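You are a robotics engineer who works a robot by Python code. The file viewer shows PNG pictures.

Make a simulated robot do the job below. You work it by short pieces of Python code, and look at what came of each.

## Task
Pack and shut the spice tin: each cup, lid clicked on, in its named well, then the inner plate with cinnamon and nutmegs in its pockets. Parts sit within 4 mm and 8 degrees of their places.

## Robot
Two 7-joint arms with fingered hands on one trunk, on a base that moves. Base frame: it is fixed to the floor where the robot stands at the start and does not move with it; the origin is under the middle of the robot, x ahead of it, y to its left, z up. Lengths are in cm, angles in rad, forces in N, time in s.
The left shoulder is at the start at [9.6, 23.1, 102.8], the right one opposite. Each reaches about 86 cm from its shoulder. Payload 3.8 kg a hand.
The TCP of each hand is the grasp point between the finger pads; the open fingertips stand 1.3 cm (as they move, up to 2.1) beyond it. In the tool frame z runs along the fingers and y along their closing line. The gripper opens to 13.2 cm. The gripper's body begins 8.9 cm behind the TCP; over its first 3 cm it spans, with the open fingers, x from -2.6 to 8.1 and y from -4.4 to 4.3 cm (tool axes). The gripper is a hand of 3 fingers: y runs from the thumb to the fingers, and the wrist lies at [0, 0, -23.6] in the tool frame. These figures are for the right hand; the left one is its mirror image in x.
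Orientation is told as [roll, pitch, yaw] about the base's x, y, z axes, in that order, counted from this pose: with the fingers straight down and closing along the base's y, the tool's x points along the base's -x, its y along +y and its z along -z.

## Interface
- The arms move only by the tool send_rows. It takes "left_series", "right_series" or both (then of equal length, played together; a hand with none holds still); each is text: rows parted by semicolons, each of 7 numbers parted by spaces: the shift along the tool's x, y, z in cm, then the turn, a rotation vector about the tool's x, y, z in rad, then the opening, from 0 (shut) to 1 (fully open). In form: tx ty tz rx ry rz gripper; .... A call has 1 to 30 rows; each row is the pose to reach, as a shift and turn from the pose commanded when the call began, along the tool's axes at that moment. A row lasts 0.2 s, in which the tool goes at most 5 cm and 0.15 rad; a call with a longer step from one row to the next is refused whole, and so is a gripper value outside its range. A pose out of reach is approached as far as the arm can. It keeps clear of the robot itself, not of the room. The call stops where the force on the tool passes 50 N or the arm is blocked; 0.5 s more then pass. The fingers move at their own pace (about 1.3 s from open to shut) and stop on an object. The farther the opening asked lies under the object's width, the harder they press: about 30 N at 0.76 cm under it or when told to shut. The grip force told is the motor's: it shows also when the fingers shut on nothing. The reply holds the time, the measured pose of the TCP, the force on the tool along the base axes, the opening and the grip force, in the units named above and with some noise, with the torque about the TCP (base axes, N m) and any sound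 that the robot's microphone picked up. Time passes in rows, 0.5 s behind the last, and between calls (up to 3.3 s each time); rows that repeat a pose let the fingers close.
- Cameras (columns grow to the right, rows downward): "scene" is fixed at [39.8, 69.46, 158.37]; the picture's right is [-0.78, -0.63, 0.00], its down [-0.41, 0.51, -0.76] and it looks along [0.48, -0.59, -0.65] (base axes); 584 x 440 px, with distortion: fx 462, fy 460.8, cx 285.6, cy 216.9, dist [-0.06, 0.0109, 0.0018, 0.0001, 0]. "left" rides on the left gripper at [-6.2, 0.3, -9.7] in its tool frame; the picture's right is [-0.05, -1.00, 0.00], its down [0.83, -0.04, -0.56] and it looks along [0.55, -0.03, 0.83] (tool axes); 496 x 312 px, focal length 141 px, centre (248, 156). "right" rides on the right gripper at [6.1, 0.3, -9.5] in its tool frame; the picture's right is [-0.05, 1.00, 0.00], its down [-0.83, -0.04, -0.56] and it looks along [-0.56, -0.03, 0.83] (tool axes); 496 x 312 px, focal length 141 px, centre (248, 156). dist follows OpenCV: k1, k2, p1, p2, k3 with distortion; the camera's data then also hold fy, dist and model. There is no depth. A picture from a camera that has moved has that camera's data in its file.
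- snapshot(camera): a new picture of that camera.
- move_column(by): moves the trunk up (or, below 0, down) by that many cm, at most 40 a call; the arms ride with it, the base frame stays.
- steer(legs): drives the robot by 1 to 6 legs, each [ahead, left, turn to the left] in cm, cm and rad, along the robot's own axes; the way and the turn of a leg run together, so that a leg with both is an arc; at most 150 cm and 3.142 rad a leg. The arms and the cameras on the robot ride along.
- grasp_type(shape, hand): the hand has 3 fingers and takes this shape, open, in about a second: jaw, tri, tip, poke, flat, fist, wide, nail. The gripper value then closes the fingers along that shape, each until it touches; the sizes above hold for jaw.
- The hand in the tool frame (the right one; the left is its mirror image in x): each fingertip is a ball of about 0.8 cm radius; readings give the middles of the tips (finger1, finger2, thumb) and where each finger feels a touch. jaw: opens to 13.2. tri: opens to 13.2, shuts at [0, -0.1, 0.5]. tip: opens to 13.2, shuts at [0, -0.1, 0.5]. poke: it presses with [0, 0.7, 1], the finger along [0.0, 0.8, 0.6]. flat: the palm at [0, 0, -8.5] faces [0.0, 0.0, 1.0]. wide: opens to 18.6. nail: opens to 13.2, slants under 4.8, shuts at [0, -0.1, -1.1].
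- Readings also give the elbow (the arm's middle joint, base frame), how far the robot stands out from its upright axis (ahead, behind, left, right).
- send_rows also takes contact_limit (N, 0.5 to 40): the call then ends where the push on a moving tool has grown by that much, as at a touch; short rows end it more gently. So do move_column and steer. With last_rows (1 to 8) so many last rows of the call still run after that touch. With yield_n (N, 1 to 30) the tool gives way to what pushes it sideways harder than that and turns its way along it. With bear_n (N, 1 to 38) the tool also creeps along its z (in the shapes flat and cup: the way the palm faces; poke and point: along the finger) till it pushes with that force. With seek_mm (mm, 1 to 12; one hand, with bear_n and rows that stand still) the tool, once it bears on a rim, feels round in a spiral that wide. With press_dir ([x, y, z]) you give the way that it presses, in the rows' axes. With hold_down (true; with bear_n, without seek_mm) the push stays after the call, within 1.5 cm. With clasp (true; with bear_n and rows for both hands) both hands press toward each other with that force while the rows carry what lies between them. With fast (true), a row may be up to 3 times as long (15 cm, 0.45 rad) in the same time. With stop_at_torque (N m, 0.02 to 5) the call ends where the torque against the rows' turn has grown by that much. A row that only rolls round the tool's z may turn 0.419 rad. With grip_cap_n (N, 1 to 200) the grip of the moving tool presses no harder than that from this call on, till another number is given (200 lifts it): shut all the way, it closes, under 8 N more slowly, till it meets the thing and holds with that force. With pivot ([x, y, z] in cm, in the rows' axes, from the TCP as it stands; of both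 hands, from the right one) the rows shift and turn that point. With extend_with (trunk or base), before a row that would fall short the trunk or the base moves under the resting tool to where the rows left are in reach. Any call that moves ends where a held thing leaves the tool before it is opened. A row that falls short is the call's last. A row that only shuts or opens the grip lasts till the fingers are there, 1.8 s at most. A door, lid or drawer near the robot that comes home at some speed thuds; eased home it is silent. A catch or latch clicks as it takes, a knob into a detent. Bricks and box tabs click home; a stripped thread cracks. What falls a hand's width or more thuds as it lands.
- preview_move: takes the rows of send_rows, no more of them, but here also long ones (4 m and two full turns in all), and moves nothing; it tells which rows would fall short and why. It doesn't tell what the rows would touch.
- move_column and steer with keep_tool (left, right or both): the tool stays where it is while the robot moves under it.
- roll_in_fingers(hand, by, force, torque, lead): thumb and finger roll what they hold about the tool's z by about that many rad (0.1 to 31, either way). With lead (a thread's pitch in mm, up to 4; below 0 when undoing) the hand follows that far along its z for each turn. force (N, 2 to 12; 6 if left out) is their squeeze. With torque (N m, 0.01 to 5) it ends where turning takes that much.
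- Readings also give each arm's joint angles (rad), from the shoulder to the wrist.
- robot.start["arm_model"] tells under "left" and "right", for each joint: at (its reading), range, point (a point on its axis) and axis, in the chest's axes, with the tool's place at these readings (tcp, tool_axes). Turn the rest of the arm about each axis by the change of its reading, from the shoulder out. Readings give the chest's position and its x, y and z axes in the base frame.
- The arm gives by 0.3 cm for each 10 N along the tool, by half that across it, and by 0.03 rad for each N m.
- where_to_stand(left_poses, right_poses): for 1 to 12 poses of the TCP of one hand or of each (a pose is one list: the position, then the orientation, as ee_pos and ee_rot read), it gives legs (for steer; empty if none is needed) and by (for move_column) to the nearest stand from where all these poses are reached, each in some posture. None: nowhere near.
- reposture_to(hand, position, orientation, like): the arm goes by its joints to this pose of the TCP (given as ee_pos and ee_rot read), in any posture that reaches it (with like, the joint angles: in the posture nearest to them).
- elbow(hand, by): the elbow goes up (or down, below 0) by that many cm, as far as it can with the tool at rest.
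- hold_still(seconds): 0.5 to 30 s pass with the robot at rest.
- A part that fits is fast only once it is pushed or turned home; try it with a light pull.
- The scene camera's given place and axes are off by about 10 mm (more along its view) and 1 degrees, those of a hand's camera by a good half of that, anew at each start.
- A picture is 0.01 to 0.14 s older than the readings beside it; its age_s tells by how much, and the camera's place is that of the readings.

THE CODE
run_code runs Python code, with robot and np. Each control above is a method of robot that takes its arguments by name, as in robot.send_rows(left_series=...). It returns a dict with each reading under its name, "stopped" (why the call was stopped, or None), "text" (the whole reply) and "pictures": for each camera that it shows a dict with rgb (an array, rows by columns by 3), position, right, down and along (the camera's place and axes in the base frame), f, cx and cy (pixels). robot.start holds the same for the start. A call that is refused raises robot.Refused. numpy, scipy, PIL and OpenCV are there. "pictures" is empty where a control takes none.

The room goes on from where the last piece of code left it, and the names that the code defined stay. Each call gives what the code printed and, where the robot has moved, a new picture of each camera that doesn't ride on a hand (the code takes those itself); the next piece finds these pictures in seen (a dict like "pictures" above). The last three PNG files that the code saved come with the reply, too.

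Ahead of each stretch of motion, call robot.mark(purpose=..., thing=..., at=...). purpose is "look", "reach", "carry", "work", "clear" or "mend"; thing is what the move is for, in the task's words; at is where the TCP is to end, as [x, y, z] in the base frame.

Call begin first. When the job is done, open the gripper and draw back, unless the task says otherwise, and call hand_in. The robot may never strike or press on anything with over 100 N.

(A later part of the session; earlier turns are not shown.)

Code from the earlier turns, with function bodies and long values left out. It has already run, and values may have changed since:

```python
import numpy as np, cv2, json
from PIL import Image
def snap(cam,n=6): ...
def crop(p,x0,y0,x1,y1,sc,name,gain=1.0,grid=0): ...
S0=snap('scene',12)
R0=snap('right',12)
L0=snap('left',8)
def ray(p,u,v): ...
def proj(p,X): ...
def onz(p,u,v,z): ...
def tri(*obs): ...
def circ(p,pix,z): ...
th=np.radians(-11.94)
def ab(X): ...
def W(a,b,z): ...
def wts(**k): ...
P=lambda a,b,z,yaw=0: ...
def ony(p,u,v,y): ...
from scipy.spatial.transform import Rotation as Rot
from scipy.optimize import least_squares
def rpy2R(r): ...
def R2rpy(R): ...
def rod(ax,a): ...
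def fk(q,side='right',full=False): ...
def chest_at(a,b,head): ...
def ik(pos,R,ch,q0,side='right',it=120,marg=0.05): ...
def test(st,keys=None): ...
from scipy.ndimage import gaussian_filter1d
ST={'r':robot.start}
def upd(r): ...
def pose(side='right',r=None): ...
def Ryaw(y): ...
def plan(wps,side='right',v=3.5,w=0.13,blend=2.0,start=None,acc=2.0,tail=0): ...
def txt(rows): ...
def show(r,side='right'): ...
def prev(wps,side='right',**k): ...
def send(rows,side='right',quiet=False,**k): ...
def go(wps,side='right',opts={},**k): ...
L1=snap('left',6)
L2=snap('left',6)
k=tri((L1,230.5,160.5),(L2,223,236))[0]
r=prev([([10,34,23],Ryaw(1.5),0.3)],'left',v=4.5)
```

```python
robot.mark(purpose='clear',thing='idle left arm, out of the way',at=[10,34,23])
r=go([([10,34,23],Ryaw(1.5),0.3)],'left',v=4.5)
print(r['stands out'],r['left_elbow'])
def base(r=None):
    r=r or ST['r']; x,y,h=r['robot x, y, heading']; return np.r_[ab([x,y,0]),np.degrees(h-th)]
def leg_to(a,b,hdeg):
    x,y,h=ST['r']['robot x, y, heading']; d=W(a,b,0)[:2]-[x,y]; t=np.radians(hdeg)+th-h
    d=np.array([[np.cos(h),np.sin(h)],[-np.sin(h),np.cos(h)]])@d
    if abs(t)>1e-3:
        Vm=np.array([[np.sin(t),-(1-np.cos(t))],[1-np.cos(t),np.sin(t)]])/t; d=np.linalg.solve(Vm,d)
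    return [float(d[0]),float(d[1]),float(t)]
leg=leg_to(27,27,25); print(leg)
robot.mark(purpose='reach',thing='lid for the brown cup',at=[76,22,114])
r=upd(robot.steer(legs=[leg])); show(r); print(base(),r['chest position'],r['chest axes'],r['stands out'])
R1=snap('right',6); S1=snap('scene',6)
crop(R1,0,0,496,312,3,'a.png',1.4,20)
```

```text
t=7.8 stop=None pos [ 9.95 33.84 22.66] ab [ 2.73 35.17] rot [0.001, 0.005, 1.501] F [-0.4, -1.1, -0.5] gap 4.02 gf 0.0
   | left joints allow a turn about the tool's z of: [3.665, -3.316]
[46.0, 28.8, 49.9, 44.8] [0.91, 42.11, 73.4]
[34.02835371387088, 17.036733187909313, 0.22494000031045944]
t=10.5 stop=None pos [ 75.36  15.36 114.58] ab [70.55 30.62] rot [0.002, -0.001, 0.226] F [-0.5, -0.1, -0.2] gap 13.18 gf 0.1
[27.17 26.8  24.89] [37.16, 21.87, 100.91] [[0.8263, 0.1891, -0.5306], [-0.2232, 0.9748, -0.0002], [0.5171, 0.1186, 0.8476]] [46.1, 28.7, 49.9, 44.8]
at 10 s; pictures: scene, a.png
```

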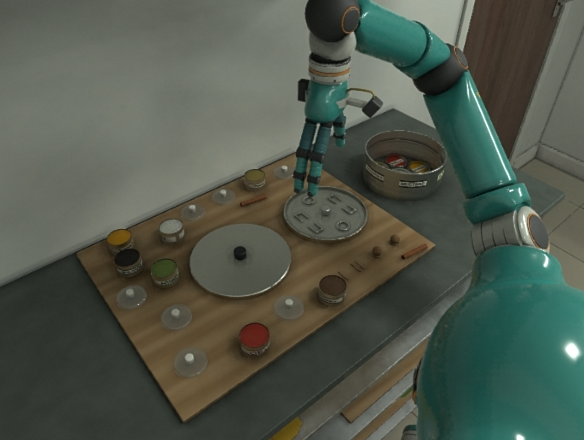

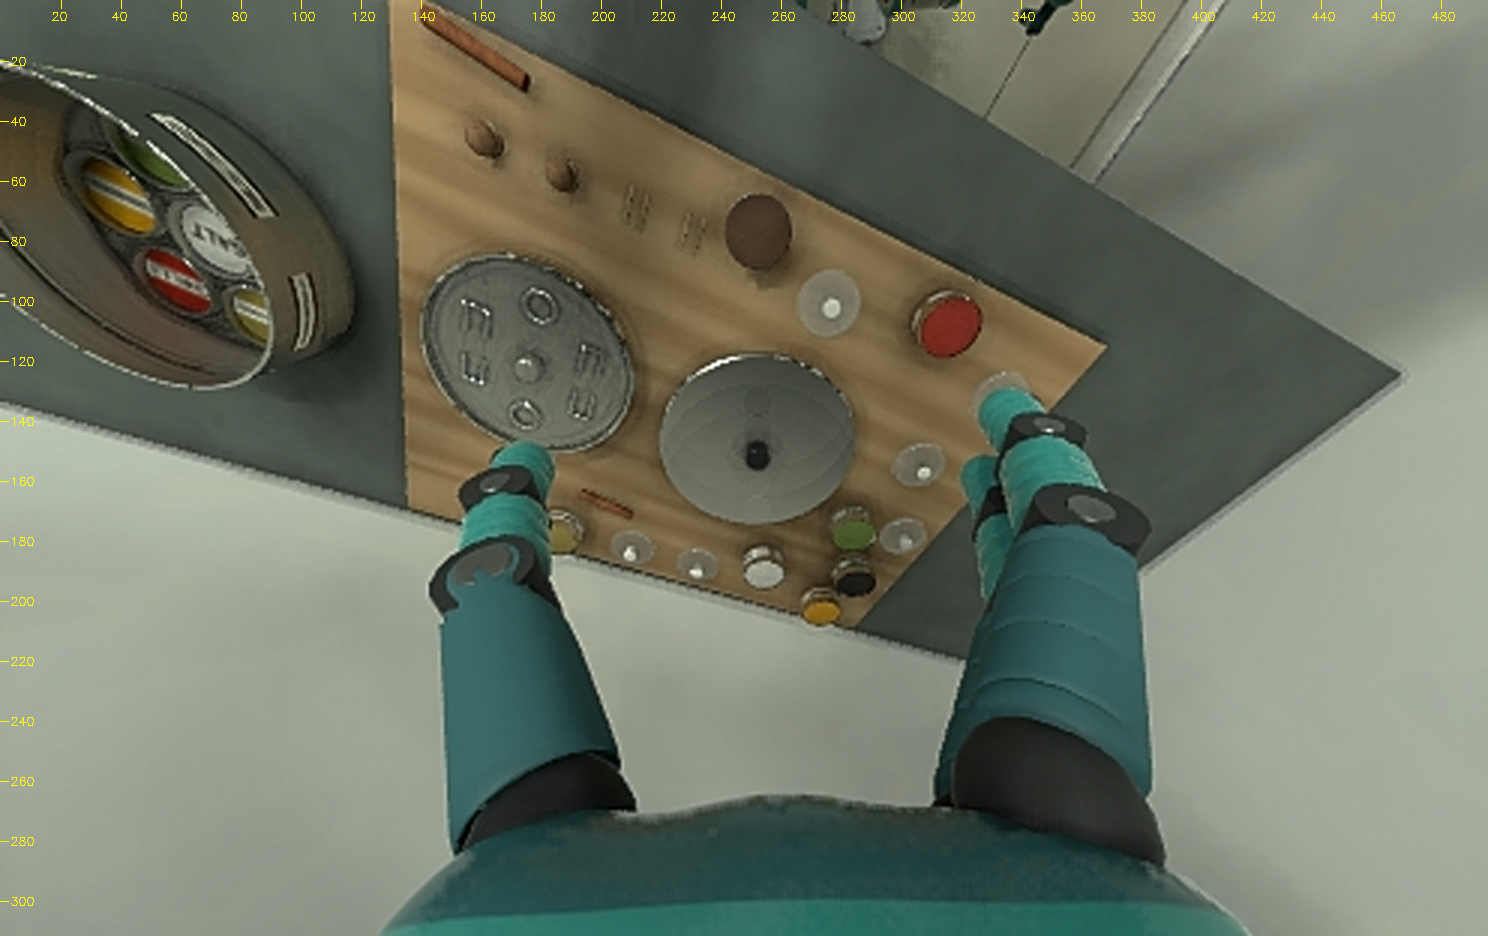

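```python
def snap(cam,n=6):
    ims=[];ps=[];ee=[]
    for i in range(n):
        s=robot.snapshot(camera=cam); p=s['pictures'][cam]; ims.append(p['rgb'].astype(np.float32)); ps.append(np.r_[p['position'],p['right'],p['down'],p['along']])
    q=dict(p); q['rgb']=np.mean(ims,0); ps=np.array(ps); m=ps.mean(0); q['sd']=ps.std(0)
    M=m[3:].reshape(3,3); u_,_,vt=np.linalg.svd(M); M=u_@vt
    q['position']=m[:3]; q['right'],q['down'],q['along']=M; q['cam']=cam; q['read']=ST['r']; q['last']=s
    return q
R1=snap('right',8); print(R1['sd']*100, R1['last'].keys())
for q,c in [(S0,'scene'),(S1,'scene'),(R0,'right')]: q['cam']=c
R0['read']=robot.start
p,Rt=pose()
Cn=Rt.T@(R1['position']-p); Mn=np.array([R1['right'],R1['down'],R1['along']])@Rt
print(Cn,np.round(Mn,4).tolist())
p_,Rt_=pose('right',robot.start); print(Rt_.T@(R0['position']-p_))
def draw(p,curves,box,sc,name,gain=1.4,pts=None,grid=10):
    x0,y0,x1,y1=[int(v) for v in box]; x0=max(x0,0);y0=max(y0,0)
    im=crop(p,x0,y0,x1,y1,sc,name,gain,grid).copy()
    cols=[(0,255,255),(255,0,255),(255,255,0),(0,255,0),(255,80,80),(80,140,255)]
    for i,c in enumerate(curves):
        uv=proj(p,c) if c.shape[1]==3 else c
        for u,v in uv:
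            if np.isfinite(u) and abs(u)<2000 and abs(v)<2000: cv2.circle(im,(int(round((u-x0+.5)*sc)),int(round((v-y0+.5)*sc))),1,cols[i%6],-1)
    Image.fromarray(im).save(name); return im
def ring(c,r,n=48,R=None):
    t=np.linspace(0,2*np.pi,n,endpoint=False); d=np.c_[r*np.cos(t),r*np.sin(t),0*t]
    return np.array(c,float)+(d if R is None else d@R.T)
def ball(p,c,r,n=32):
    d=c-p['position']; L=np.linalg.norm(d); d/=L; e1=np.cross(d,[0.3,0.5,0.1]); e1/=np.linalg.norm(e1); e2=np.cross(d,e1)
    t=np.linspace(0,2*np.pi,n,endpoint=False); return c-d*r*r/L+np.sqrt(r*r-r**4/L**2)*(np.outer(np.cos(t),e1)+np.outer(np.sin(t),e2))
tips=[p+Rt@np.array(t) for t in ST['r']['right_fingertips']]
draw(R1,[ball(R1,t,.8) for t in tips],(140,110,380,210),6,'a.png')
draw(S1,[ball(S1,t,.8) for t in tips],(280,60,390,210),8,'b.png')
crop(R1,230,50,380,180,9,'c.png',1.4,10);
```

```text
[0. 0. 0. 0. 0. 0. 0. 0. 0. 0. 0. 0.] dict_keys(['stopped', 'text', 'taken', 'pictures'])
[ 6.2   0.34 -9.6 ] [[-0.0534, 0.9986, 0.0001], [-0.8305, -0.0444, -0.5553], [-0.5545, -0.0297, 0.8317]]
[ 6.26  0.17 -9.39]
at 10 s; pictures: a.png, b.png, c.png
```

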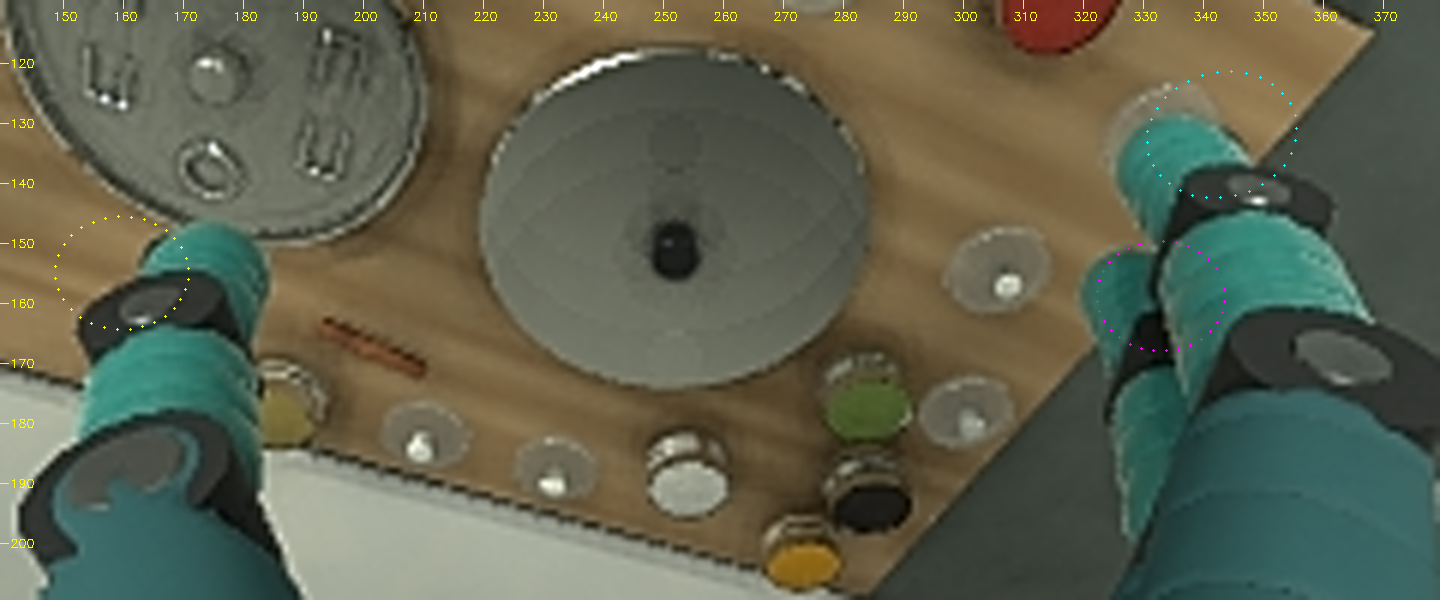

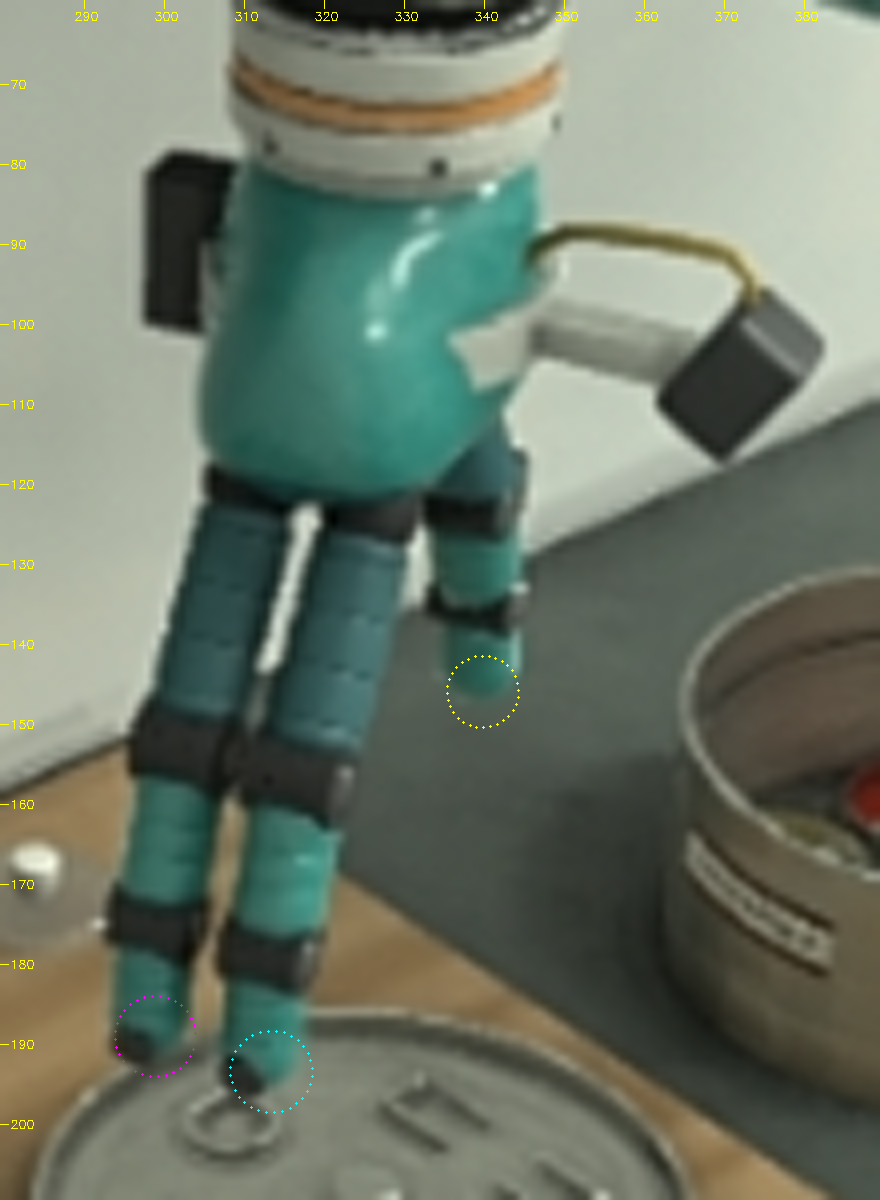

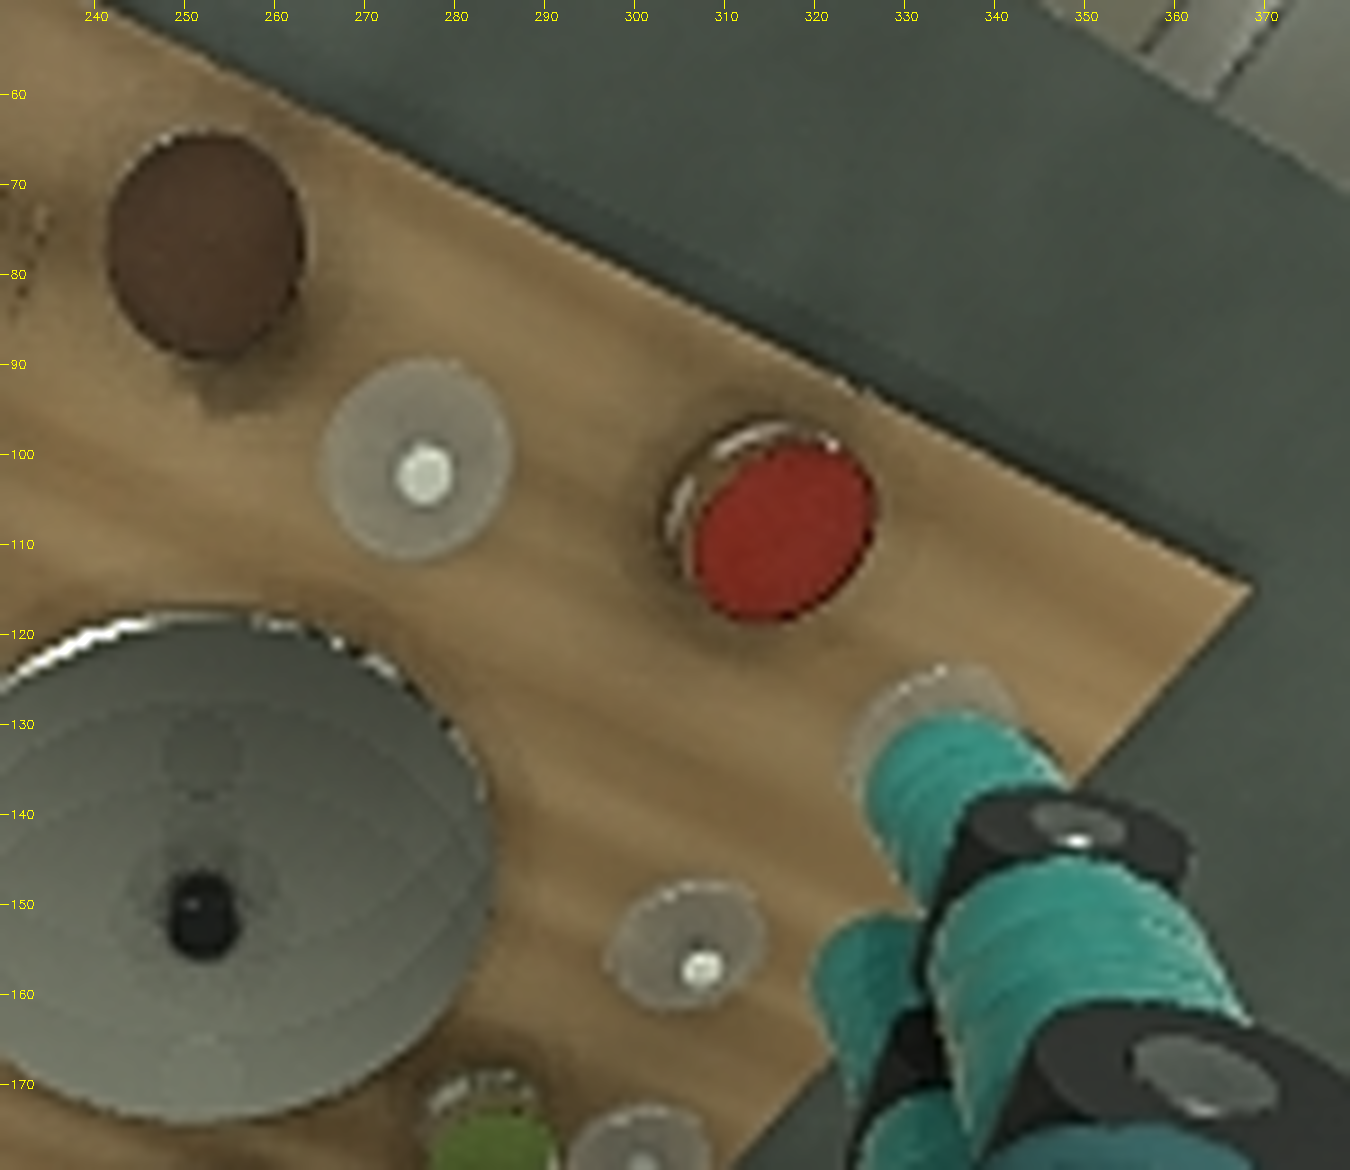

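```python
C_NOM=np.array([6.1,0.3,-9.5]); M_NOM=Mn.copy()
CAL={'right':np.zeros(7),'scene':np.zeros(7)}
def cam(q,cal=None):
    cal=cal or CAL; c=cal[q['cam']]; o={k:q[k] for k in q if k in('rgb','cx','cy','dist','cam')}
    dR=Rot.from_rotvec(c[3:6]).as_matrix()
    if q['cam']=='right':
        p,Rt=q['T'] if 'T' in q else pose('right',q['read']); M=dR@M_NOM@Rt.T; o['position']=p+Rt@(C_NOM+c[:3]); o['f']=q['f']*(1+c[6])
    else:
        M=dR@np.array([S1['right'],S1['down'],S1['along']]); o['position']=S1['position']+c[:3]; o['f']=q['f']*(1+c[6]); o['fy']=q['fy']*(1+c[6])
    o['right'],o['down'],o['along']=M; return o
PT={'NR':[(S0,435.3,244.7),(R0,258.7,152.3)],
'NL':[(S0,183.5,421.5),(R0,420.8,175.3),(R1,368.6,115.0)],
'FR':[(S0,296.8,152.8),(R0,239.8,227.3),(R1,135.3,169.3)],
'nut1':[(S0,394.5,238.7),(R0,273.6,170.6),(R1,160.3,45.5)],
'nut2':[(S0,376.5,250.3),(R0,289,172.5),(R1,186.8,57.7)],
'pknob':[(S0,325.5,208),(R0,275.3,201.8),(R1,175,122.5)],
'bknob':[(S0,239.5,250.3),(R1,252,152.5)],
'A':[(S0,283.8,167),(R0,259.4,226.3)],
'B':[(S0,222.5,191.5),(R0,293.3,231.3),(R1,209.3,184)],
'C':[(S0,191.7,206.5),(R0,309.7,232),(R1,231.4,190)],
'D':[(S0,129.5,291.5),(R1,301.2,180)],
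'E':[(S0,175,311.5),(R1,307.5,157.1)],
'F':[(S0,189,357),(R0,395,192)],
'G':[(S0,288.6,301.5),(R1,276.7,102.3)],
'cumin':[(S0,254,174.5),(R0,277.5,231)],
'brown':[(S0,332.2,284.7),(R1,252.4,77.2)],
'red':[(S0,254,334.5),(R1,316.6,108.5)],
'green':[(S0,163.8,267.6),(R1,284,177.2)],
'mustard':[(S0,127,257.2),(R1,284.5,193.5)],
'turmeric':[(S0,118.6,236.6),(R1,273.3,203.3)],
'salt':[(S0,170.7,226),(R1,254,190.3)]}
TIPOBS=[(R1,[0,-7.48,.46],(173.7,156)),(R1,[1.25,7.38,.52],(336.5,138.3)),(R1,[-1.25,7.36,.52],(328.5,159.7)),
        (S1,[0,-7.48,.46],(339.5,142)),(S1,[1.25,7.38,.52],(312,191)),(S1,[-1.25,7.36,.52],(297.8,187.3))]
def ba(tipw=1.0,fw=100):
    keys=list(PT); X0=np.array([tri(*PT[k])[0] for k in keys])
    def res(x):
        cal={'right':x[:7],'scene':x[7:14]}; X=x[14:].reshape(-1,3); out=[]; cs={}
        for i,k in enumerate(keys):
            for q,u,v in PT[k]:
                if id(q) not in cs: cs[id(q)]=cam(q,cal)
                out+=list((proj(cs[id(q)],X[i])[0]-[u,v])/0.4)
        for q,t,uv in TIPOBS:
            p,Rt=pose('right',q['read']); out+=list((proj(cam(q,cal),p+Rt@t)[0]-uv)*tipw)
        out+=list(x[:7]*[1.2,1.2,1.2,100,100,100,fw])+list(x[7:14]*[.8,.8,.8,60,60,60,fw])
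        return np.array(out)
    s=least_squares(res,np.r_[CAL['right'],CAL['scene'],X0.ravel()],loss='soft_l1')
    print('cal R',np.round(s.x[:7],4).tolist(),'\ncal S',np.round(s.x[7:14],4).tolist(),'rms',np.sqrt(np.mean(s.fun[:-26]**2))*.4,'tips',s.fun[-26:-14]/tipw)
    return s,dict(zip(keys,s.x[14:].reshape(-1,3)))
s,X=ba(0.01); print({k:X[k][2].round(1) for k in X})
s,X=ba(1.0)
for k in X: print(k,X[k],ab(X[k]))
```

```text
Traceback (most recent call last):
  File "code18", line 50, in <module>
    s,X=ba(0.01); print({k:X[k][2].round(1) for k in X})
        ~~^^^^^^
  File "code18", line 47, in ba
    s=least_squares(res,np.r_[CAL['right'],CAL['scene'],X0.ravel()],loss='soft_l1')
  File "code18", line 44, in res
    p,Rt=pose('right',q['read']); out+=list((proj(cam(q,cal),p+Rt@t)[0]-uv)*tipw)
                      ~^^^^^^^^
KeyError: 'read'
at 10 s; pictures: none, as the robot has not moved
```

```python
S1['read']=R1['read']
s,X=ba(0.01); print({k:float(X[k][2].round(1)) for k in X})
s,X=ba(1.0)
for k in X: print(k,X[k],ab(X[k]))
```

```text
cal R [0.3821, -0.0226, -0.5789, 0.0015, -0.0048, 0.0076, -0.0078] 
cal S [0.9811, -0.2927, -1.9622, 0.0028, -0.0026, -0.002, 0.0053] rms 0.20735973274832165 tips [-9.05 -2.22  0.65 -4.39  0.05 -0.89  3.82 -4.87  4.71 -6.04  3.94 -6.7 ]
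{'NR': 82.0, 'NL': 82.4, 'FR': 82.1, 'nut1': 83.4, 'nut2': 83.4, 'pknob': 84.0, 'bknob': 85.4, 'A': 84.1, 'B': 84.2, 'C': 84.2, 'D': 84.2, 'E': 84.5, 'F': 84.5, 'G': 84.4, 'cumin': 85.7, 'brown': 85.8, 'red': 85.9, 'green': 85.7, 'mustard': 85.7, 'turmeric': 85.7, 'salt': 85.6}
cal R [1.0251, -0.3851, -1.167, 0.0035, -0.0018, 0.0058, -0.0053] 
cal S [0.7809, -0.9797, -0.5874, 0.0097, -0.0033, -0.0014, 0.0054] rms 0.23781623194280824 tips [ 0.61 -0.21 -0.14 -1.23 -0.09  0.51 -0.15 -0.15  0.3  -0.45 -0.3  -1.19]
NR [ 61.27 -12.49  82.68] [62.53  0.46]
NL [75.21 52.12 82.85] [62.8  66.55]
FR [110.18 -23.27  82.57] [112.61   0.03]
nut1 [69.09 -6.89 83.97] [69.02  7.55]
nut2 [70.37 -0.97 84.03] [69.05 13.61]
pknob [87.38 -5.32 84.48] [86.59 12.88]
bknob [92.85 19.42 85.9 ] [86.83 38.21]
A [106.34 -12.53  84.52] [106.63   9.75]
B [111.64   5.76  84.59] [108.03  28.73]
C [113.31  14.85  84.61] [107.79  37.97]
D [103.12  41.25  84.57] [92.35 61.69]
E [91.86 38.86 84.97] [81.83 57.02]
F [82.25 43.98 84.97] [71.37 60.05]
G [76.26 23.09 84.97] [69.83 38.37]
cumin [108.81  -3.2   86.08] [107.12  19.38]
brown [71.38 15.27 86.49] [66.68 29.71]
red [75.66 33.87 86.48] [67.01 48.79]
green [101.46  33.27  86.15] [92.38 53.55]
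mustard [109.99  36.31  86.15] [100.09  58.28]
turmeric [116.83  33.54  86.1 ] [107.36  56.99]
salt [110.49  23.7   85.97] [103.2   46.04]
at 10 s; pictures: none, as the robot has not moved
```

```python
CAL['right']=s.x[:7].copy(); CAL['scene']=s.x[7:14].copy()
def YW(deg): return Ryaw(np.radians(deg)+th)
robot.mark(purpose='reach',thing='lid for the brown cup',at=[76.3,23.1,84.3])
r=go([([76.3,23.1,91],YW(25),0.25)],tail=1)
print(r['right_fingertips'],r['right_joint angles'])
R2=snap('right',6); S2=snap('scene',6)
crop(R2,0,0,496,312,3,'a.png',1.4,20); crop(R2,150,30,350,200,7,'b.png',1.4,10); crop(S2,220,150,380,340,6,'c.png',1.4,10);
```

```text
t=12.9 stop=None pos [76.25 23.09 91.01] ab [69.82 38.37] rot [0.002, -0.001, 0.226] F [0.6, -0.8, 0.5] gap 3.23 gf 0.1
   | right joints allow a turn about the tool's z of: [3.316, -2.967]
[[1.16, 2.08, 0.43], [-1.23, 2.09, 0.42], [0.02, -2.41, 0.37]] [2.55, 1.07, -1.587, 1.969, 2.023, -1.461, -0.187]
at 13 s; pictures: scene, a.png, b.png, c.png
```

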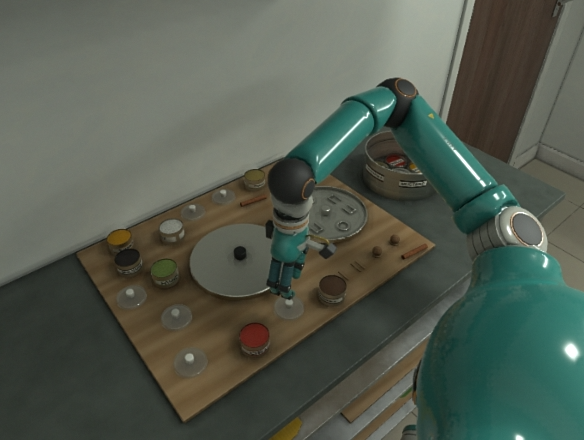

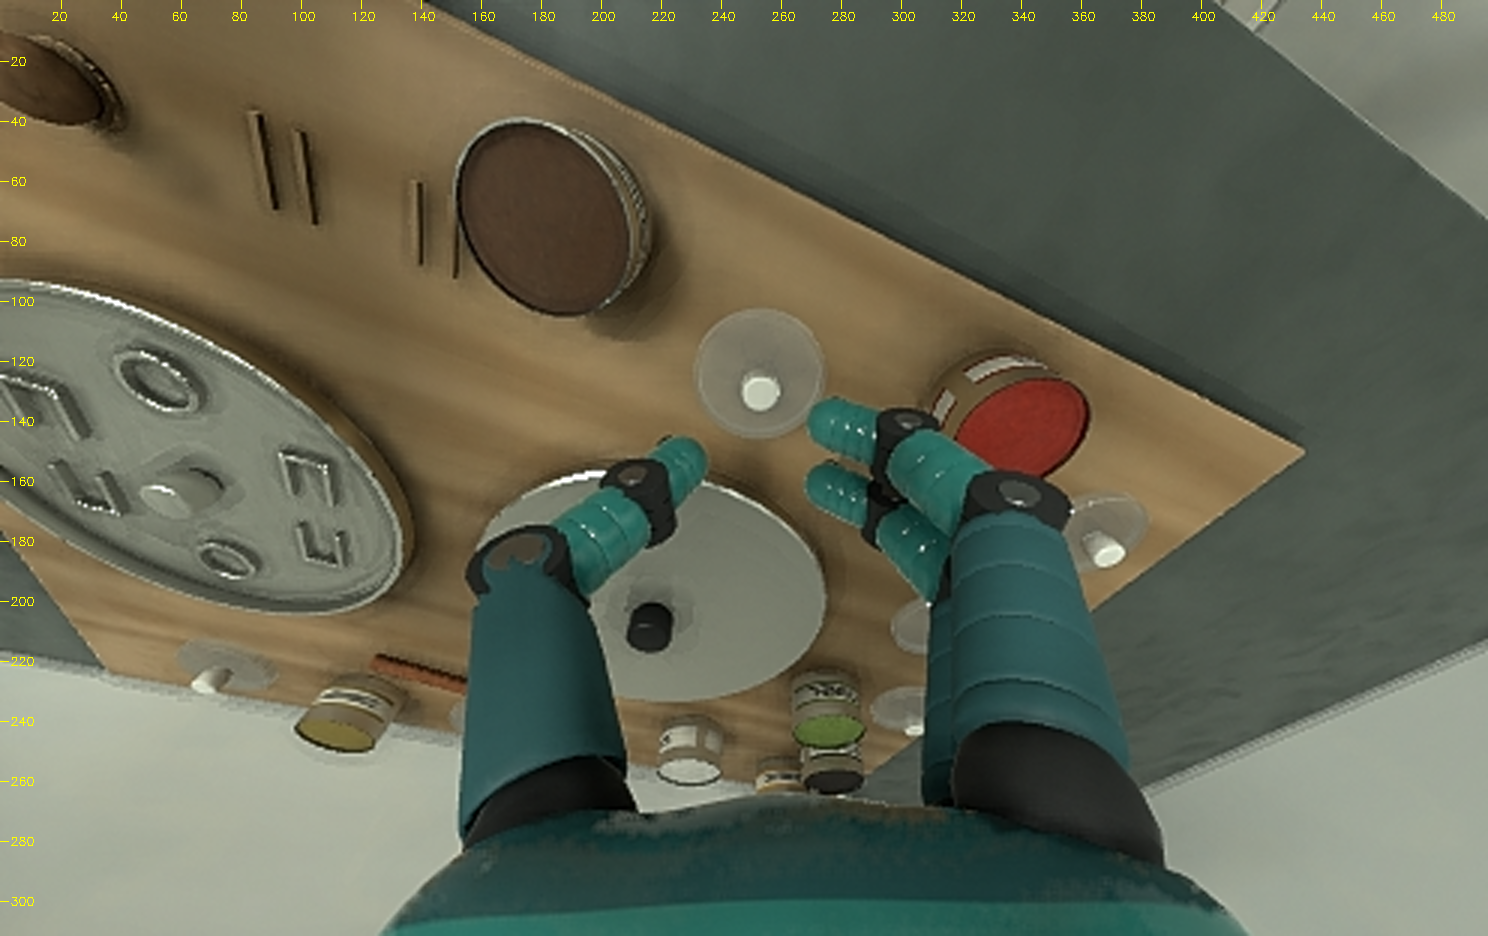

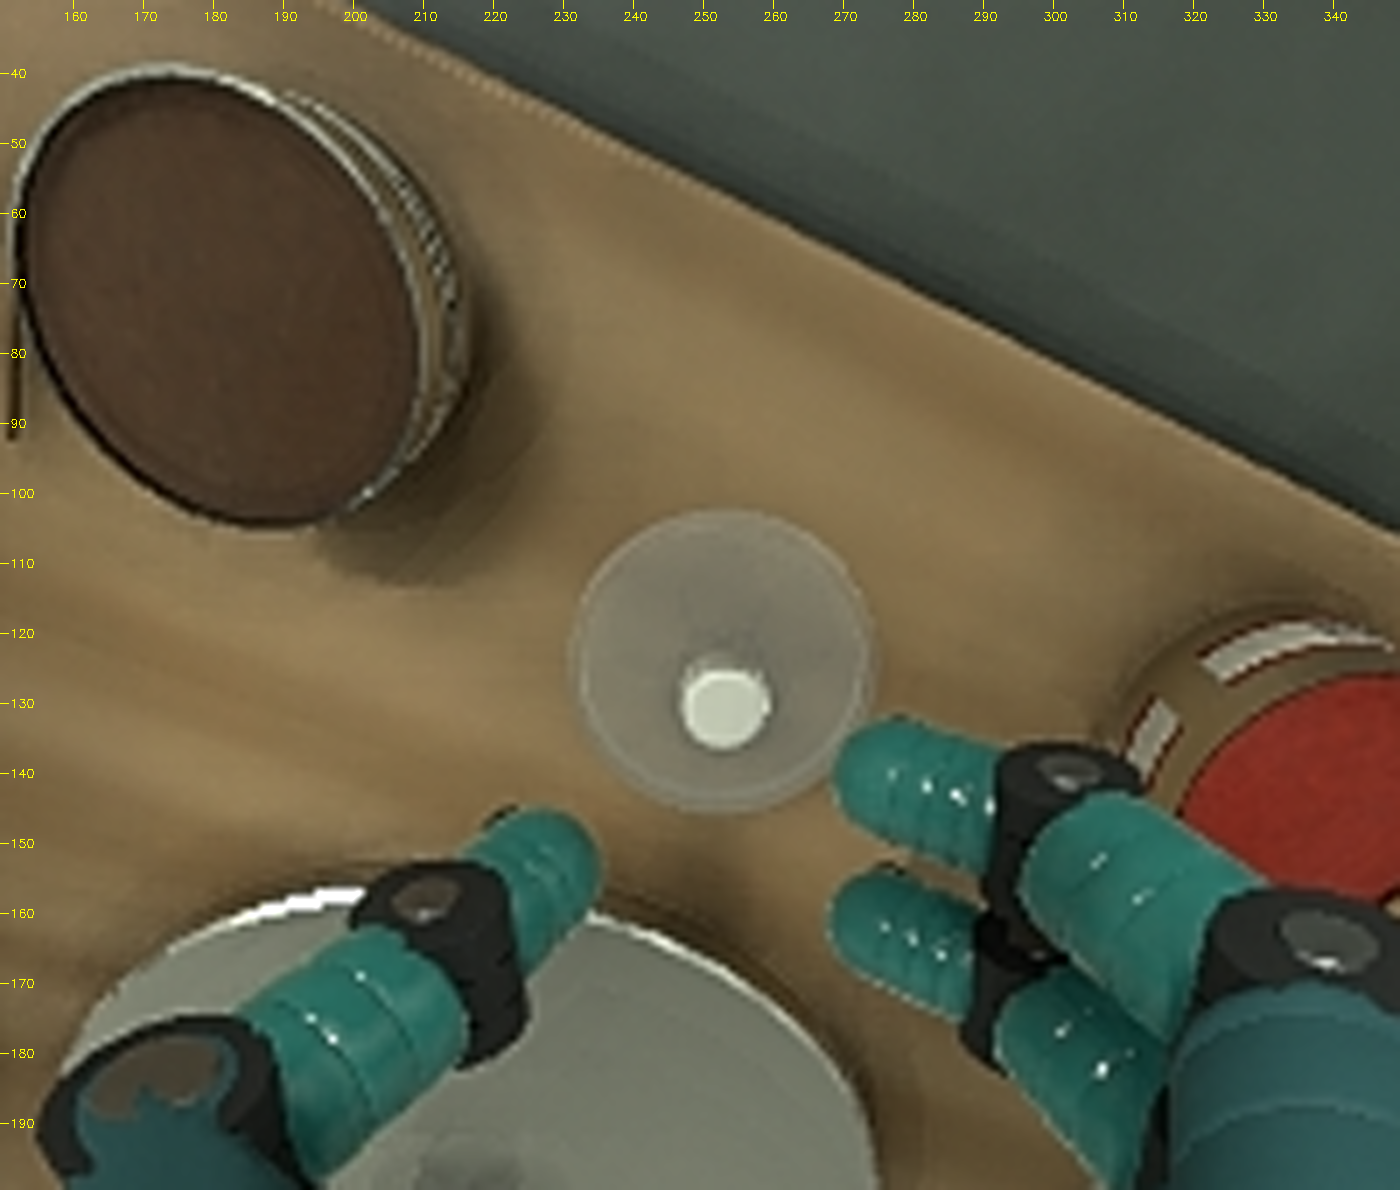

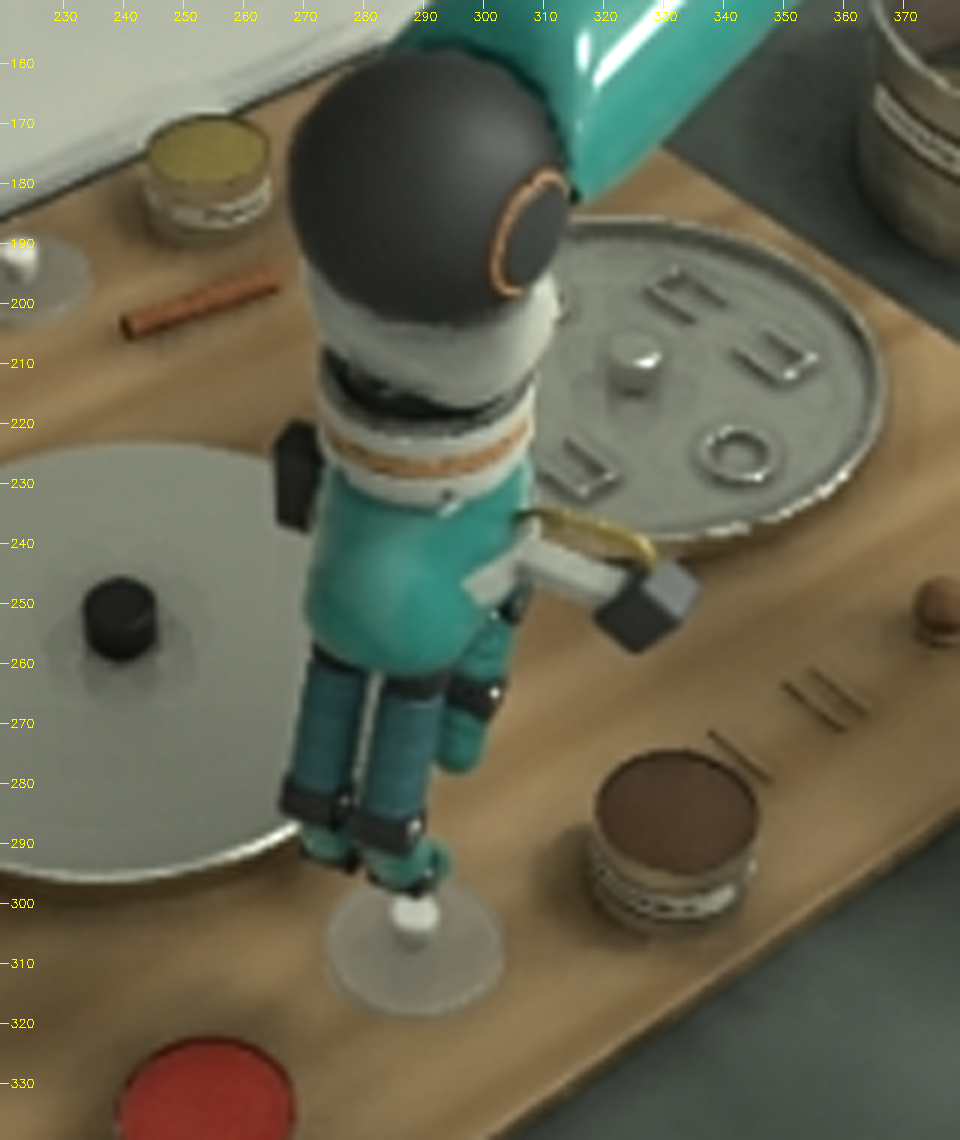

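```python
for k,uv in {'G':(253.2,130.8),'F':(368.4,183.6),'NL':(434.6,150.3),'A':(68,228),'cumin':(111.7,244.7),'salt':(229.7,256.3),'green':(275.7,243.7),'mustard':(277.3,260),'D':(304.3,242.7),'pknob':(54.7,165.7),'bknob':(215.7,211.7),'FR':(35.3,223)}.items(): PT[k].append((R2,*uv))
s,X=ba(0.01); print({k:float(X[k][2].round(1)) for k in X})
s,X=ba(1.0); print({k:float(X[k][2].round(1)) for k in X})
CAL['right']=s.x[:7].copy(); CAL['scene']=s.x[7:14].copy()
c=cam(R2); p,Rt=pose(); zb=X['NL'][2]
print(X['G'],X['brown'])
tips=[p+Rt@np.array(t) for t in ST['r']['right_fingertips']]
draw(c,[ring(X['G'],.75,24),ring([*X['G'][:2],zb+.3],2.95),ring(X['brown'],2.7),ring(X['red'],2.7)]+[ball(c,t,.8) for t in tips],(140,30,380,200),6,'a.png');
```

```text
cal R [1.3049, 0.0967, -0.6042, 0.0088, -0.0095, 0.0067, 0.0075] 
cal S [0.485, -0.8595, -2.0175, 0.0069, 0.0028, -0.0045, 0.005] rms 0.2800134369431267 tips [-8.57  5.1  -3.77  4.09 -3.68  5.9   2.01 -6.88  2.28 -7.81  1.53 -8.44]
{'NR': 81.8, 'NL': 82.4, 'FR': 81.8, 'nut1': 83.2, 'nut2': 83.3, 'pknob': 84.0, 'bknob': 85.3, 'A': 83.9, 'B': 84.1, 'C': 84.2, 'D': 84.5, 'E': 84.5, 'F': 84.4, 'G': 84.4, 'cumin': 85.6, 'brown': 85.7, 'red': 85.9, 'green': 86.0, 'mustard': 85.9, 'turmeric': 85.7, 'salt': 85.8}
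cal R [1.1979, -0.5108, -1.2671, 0.0088, -0.0077, 0.0053, 0.0034] 
cal S [0.5914, -1.3405, -0.6608, 0.0098, 0.0022, -0.0053, 0.0067] rms 0.29170794967450464 tips [ 1.27 -0.07 -0.21 -0.95 -0.17  0.5   0.21 -0.4   0.42 -0.35 -0.23 -1.05]
{'NR': 82.5, 'NL': 83.1, 'FR': 82.5, 'nut1': 83.9, 'nut2': 84.0, 'pknob': 84.7, 'bknob': 86.0, 'A': 84.6, 'B': 84.8, 'C': 84.9, 'D': 85.2, 'E': 85.2, 'F': 85.1, 'G': 85.2, 'cumin': 86.3, 'brown': 86.5, 'red': 86.6, 'green': 86.7, 'mustard': 86.6, 'turmeric': 86.4, 'salt': 86.5}
[76.37 23.28 85.2 ] [71.57 15.38 86.54]
at 13 s; pictures: a.png
```

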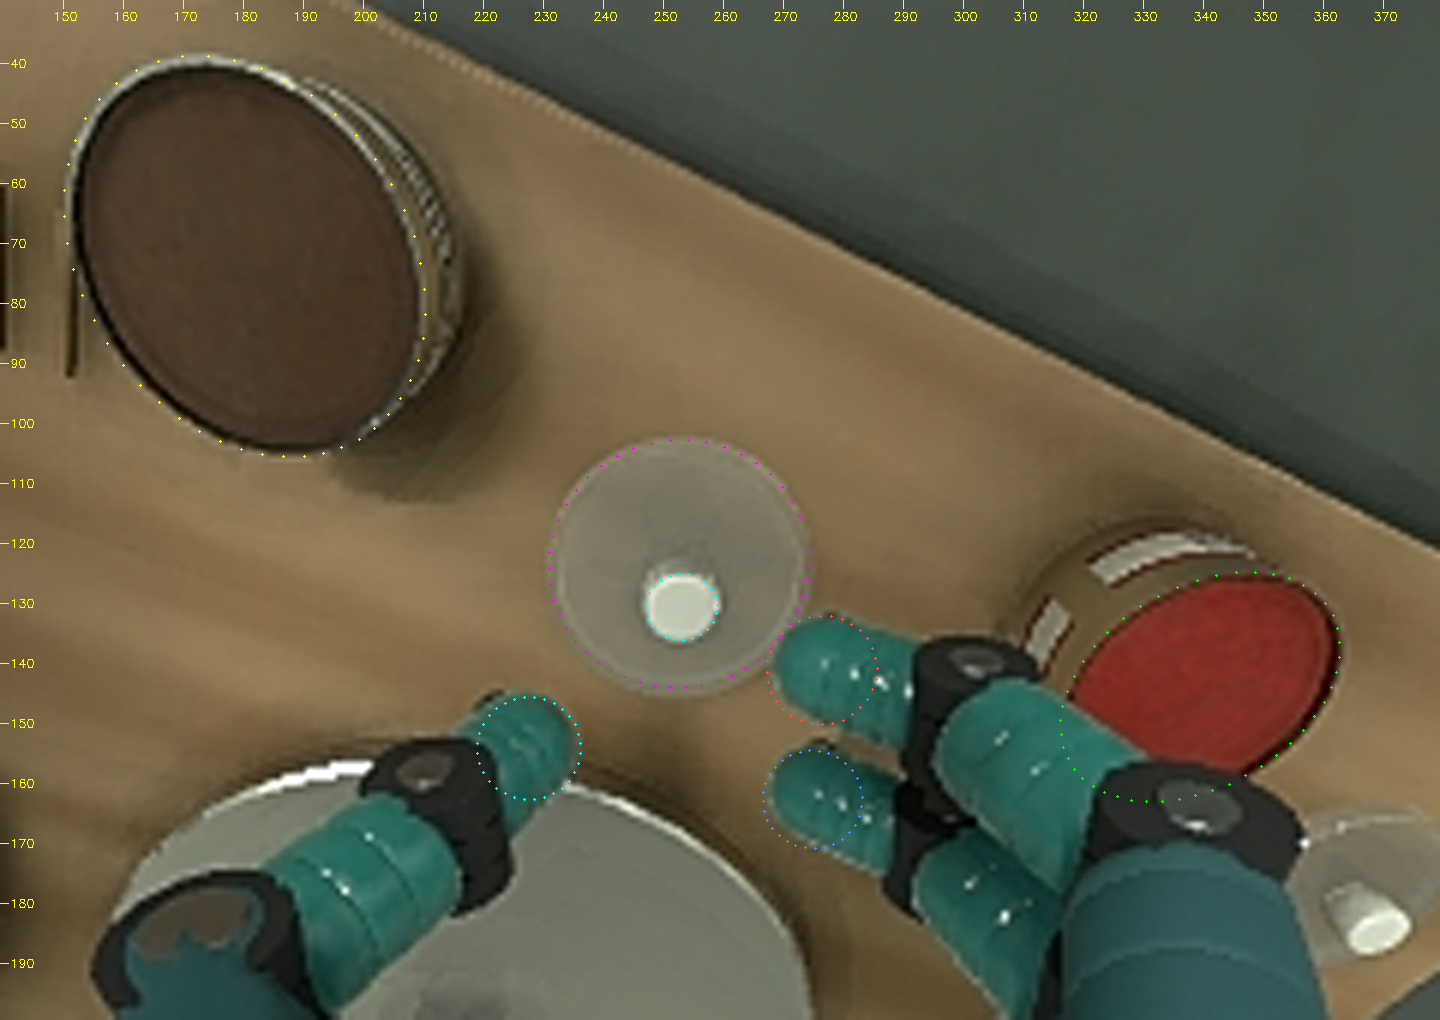

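```python
from scipy.ndimage import map_coordinates
def handmask(q):
    if 'mask' in q: return q['mask']
    im=cv2.GaussianBlur(q['rgb'].astype(np.float32),(0,0),0.7); r_,g_,b_=im[...,0],im[...,1],im[...,2]
    m=((g_-r_)>0.22*g_+2)&((b_-r_)>0.15*g_+2)
    m=cv2.morphologyEx(m.astype(np.uint8),cv2.MORPH_OPEN,np.ones((2,2),np.uint8))
    m=cv2.morphologyEx(m,cv2.MORPH_CLOSE,cv2.getStructuringElement(cv2.MORPH_ELLIPSE,(13,13)))
    q['mask']=cv2.dilate(m,np.ones((5,5),np.uint8))>0; return q['mask']
def rays(c,uv):
    fx=c['f']; fy=c.get('fy',fx); uv=np.asarray(uv,float)
    if 'dist' in c:
        K=np.array([[fx,0,c['cx']],[0,fy,c['cy']],[0,0,1.]]); xy=cv2.undistortPoints(uv[None],K,np.array(c['dist']))[:,0] if False else cv2.undistortPoints(uv.reshape(-1,1,2),K,np.array(c['dist'])).reshape(-1,2)
    else: xy=(uv-[c['cx'],c['cy']])/fx
    return c['along']+xy[:,:1]*c['right']+xy[:,1:]*c['down']
def back(c,uv,z):
    d=rays(c,uv); return c['position']+d*((z-c['position'][2])/d[:,2:3])
def feat(q,mode):
    im=q['rgb']
    if mode=='rgb': return im
    if mode=='chroma': sm=im.sum(2,keepdims=True)+30; return 600*im/sm
    if mode=='wood': return (400*(im[...,0]-im[...,2])/(im.sum(2)+30))[...,None]
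    if mode in('lum','ridge','dark'): return im.mean(2,keepdims=True)
def edges(q,c,P,Pout,mode='rgb',rng=2.5,pol=0,minG=3,usemask=True):
    uv=proj(c,P); t=np.roll(uv,-1,0)-np.roll(uv,1,0); n=np.c_[t[:,1],-t[:,0]]; n/=np.linalg.norm(n,axis=1,keepdims=True)
    o=proj(c,Pout)-uv; sg=np.sign((o*n).sum(1)); n*=sg[:,None]; ppc=(o*n).sum(1)/np.linalg.norm(Pout-P,axis=1)
    ss=np.arange(-rng-1,rng+1.01,0.2); F=feat(q,mode); H,Wd=F.shape[:2]; tt=np.c_[-n[:,1],n[:,0]]
    pr=0
    for k in(-.7,0,.7):
        G=uv[:,None]+ss[None,:,None]*n[:,None]+k*tt[:,None]
        pr=pr+np.stack([map_coordinates(F[...,j],[G[...,1],G[...,0]],order=1,mode='nearest') for j in range(F.shape[2])],-1)/3
    if mode in('ridge','dark'):
        g=-gaussian_filter1d(pr[...,0],3.5,axis=1,order=2)*25*(1 if mode=='ridge' else -1)
    else:
        g=gaussian_filter1d(pr,2.5,axis=1,order=1)*5
        g=np.linalg.norm(g,axis=2) if pol==0 else pol*g.mean(2)
    gi=g*np.exp(-0.5*(ss/(rng*1.1))**2); gi[:,:5]=-1e9; gi[:,-5:]=-1e9; j=gi.argmax(1); i=np.arange(len(j))
    a_,b_,c_=g[i,j-1],g[i,j],g[i,j+1]; dd=np.clip(0.5*(a_-c_)/(a_-2*b_+c_-1e-9),-1.5,1.5)
    e=uv+(ss[j]+dd*.2)[:,None]*n
    ok=(b_>minG)&(j>5)&(j<len(ss)-6)&(e[:,0]>2)&(e[:,0]<Wd-3)&(e[:,1]>2)&(e[:,1]<H-3)
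    if usemask:
        m=handmask(q); ok&=~m[np.clip(e[:,1].round().astype(int),0,H-1),np.clip(e[:,0].round().astype(int),0,Wd-1)]
    return e,ok,ppc
def fitc(q,ctr,r,mode='rgb',rng=2.5,pol=0,freer=True,n=90,sel=None,its=3,minG=3,cal=None,usemask=True):
    c=cam(q,cal); ctr=np.array(ctr,float); r0=r
    for it in range(its):
        P=ring(ctr,r,n); e,ok,ppc=edges(q,c,P,ring(ctr,r+.02,n),mode,rng if it==0 else min(rng,1.8),pol,minG,usemask)
        if sel is not None: ok&=sel(P,proj(c,P))
        if ok.sum()<10: return None
        B=back(c,e[ok],ctr[2])[:,:2]; w=ppc[ok]
        f=lambda x: np.r_[(np.linalg.norm(B-x[:2],axis=1)-x[2])*w,(x[2]-r0)*(3 if freer else 3000)]
        s=least_squares(f,[ctr[0],ctr[1],r],loss='cauchy',f_scale=0.4); ctr[:2]=s.x[:2]; r=s.x[2]
    res=s.fun[:-1]
    return dict(c=ctr,r=r,e=e[ok],res=res,rms=float(np.sqrt(np.mean(np.minimum(res**2,1)))),n=int((abs(res)<.7).sum()),uv=proj(c,ctr)[0])
def pf(k,f):
    print('%-9s'%k,'None' if f is None else 'c=[%.2f %.2f %.2f] r=%.3f rms=%.2f n=%d'%(*f['c'],f['r'],f['rms'],f['n']))
CUPS=['brown','red','green','mustard','turmeric','salt','cumin']; LIDS=list('ABCDEFG')
FIT={}
for nm,q in [('S0',S0),('R0',R0),('R1',R1),('R2',R2)]:
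    cur=[]
    for k in CUPS+LIDS:
        if not any(o[0] is q for o in PT[k]) and not (nm=='R2' and k in('brown','red')): continue
        if k in CUPS: f=fitc(q,X[k],2.6,'rgb',1.6)
        else: f=fitc(q,X[k]-[0,0,1.85],3.05,'wood',2.0,pol=1)
        pf(nm+' '+k,f)
        if f: FIT[nm,k]=f; cur+=[f['e']]
    if nm=='R2': draw(cam(q),cur,(40,30,400,270),4,'a.png')
    if nm=='R1': draw(cam(q),cur,(170,55,350,215),8,'b.png')
    if nm=='S0': draw(cam(q),cur,(95,155,355,385),6,'c.png')
```

```text
S0 brown  c=[71.54 15.36 86.54] r=2.705 rms=0.18 n=87
S0 red    c=[75.85 33.91 86.63] r=2.699 rms=0.33 n=80
S0 green  c=[101.51 33.39 86.68] r=2.653 rms=0.38 n=80
S0 mustard c=[109.97 36.46 86.64] r=2.669 rms=0.12 n=90
S0 turmeric c=[117.04 33.62 86.44] r=2.600 rms=0.32 n=83
S0 salt   c=[110.32 24.03 86.49] r=2.478 rms=0.23 n=90
S0 cumin  c=[108.99 -3.18 86.32] r=2.619 rms=0.41 n=79
S0 A      c=[106.68 -12.53 82.79] r=3.075 rms=0.40 n=87
S0 B      c=[111.90 5.79 82.97] r=3.102 rms=0.33 n=90
S0 C      c=[113.52 14.95 83.03] r=3.111 rms=0.31 n=90
S0 D      c=[103.26 41.37 83.32] r=3.164 rms=0.40 n=78
S0 E      c=[92.16 38.87 83.35] r=3.096 rms=0.41 n=82
S0 F      c=[82.66 43.94 83.26] r=3.086 rms=0.40 n=83
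S0 G      c=[76.51 23.13 83.35] r=3.023 rms=0.37 n=86
R0 cumin  c=[109.58 -2.87 86.32] r=2.724 rms=0.28 n=82
R0 A      c=[107.29 -12.08 82.79] r=3.190 rms=0.36 n=85
R0 B      c=[112.46 6.26 82.97] r=3.134 rms=0.50 n=56
R0 C      c=[114.03 15.53 83.03] r=3.132 rms=0.39 n=70
R0 F      c=[83.13 44.84 83.26] r=3.142 rms=0.47 n=65
R1 brown  c=[71.63 15.40 86.54] r=2.691 rms=0.21 n=87
R1 red    c=[75.88 33.97 86.63] r=2.706 rms=0.31 n=78
R1 green  c=[101.60 33.48 86.68] r=2.451 rms=0.38 n=80
R1 mustard c=[110.12 36.61 86.64] r=2.604 rms=0.26 n=86
R1 turmeric c=[117.40 33.83 86.44] r=2.643 rms=0.30 n=88
R1 salt   c=[110.52 24.02 86.49] r=2.471 rms=0.10 n=90
R1 B      c=[112.09 6.05 82.97] r=3.088 rms=0.25 n=90
R1 C      c=[113.72 15.21 83.03] r=3.086 rms=0.25 n=90
R1 D      c=[103.34 41.55 83.32] r=3.186 rms=0.25 n=90
R1 E      c=[92.19 39.08 83.35] r=3.140 rms=0.29 n=89
R1 G      c=[76.46 23.23 83.35] r=3.029 rms=0.23 n=90
R2 brown  c=[71.59 15.40 86.54] r=2.620 rms=0.32 n=85
R2 red    c=[75.85 33.97 86.63] r=2.711 rms=0.25 n=58
R2 green  c=[101.58 33.53 86.68] r=2.718 rms=0.39 n=87
R2 mustard c=[110.27 36.63 86.64] r=2.629 rms=0.35 n=82
R2 salt   c=[110.45 24.07 86.49] r=2.359 rms=0.24 n=89
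R2 cumin  c=[109.27 -3.02 86.32] r=2.692 rms=0.35 n=84
R2 A      c=[106.80 -12.26 82.79] r=3.161 rms=0.63 n=54
R2 D      c=[103.12 42.56 83.32] r=4.125 rms=0.52 n=38
R2 F      c=[83.12 44.15 83.26] r=3.690 rms=0.55 n=33
R2 G      c=[76.48 23.32 83.35] r=3.097 rms=0.38 n=79
at 13 s; pictures: c.png, b.png, a.png
```

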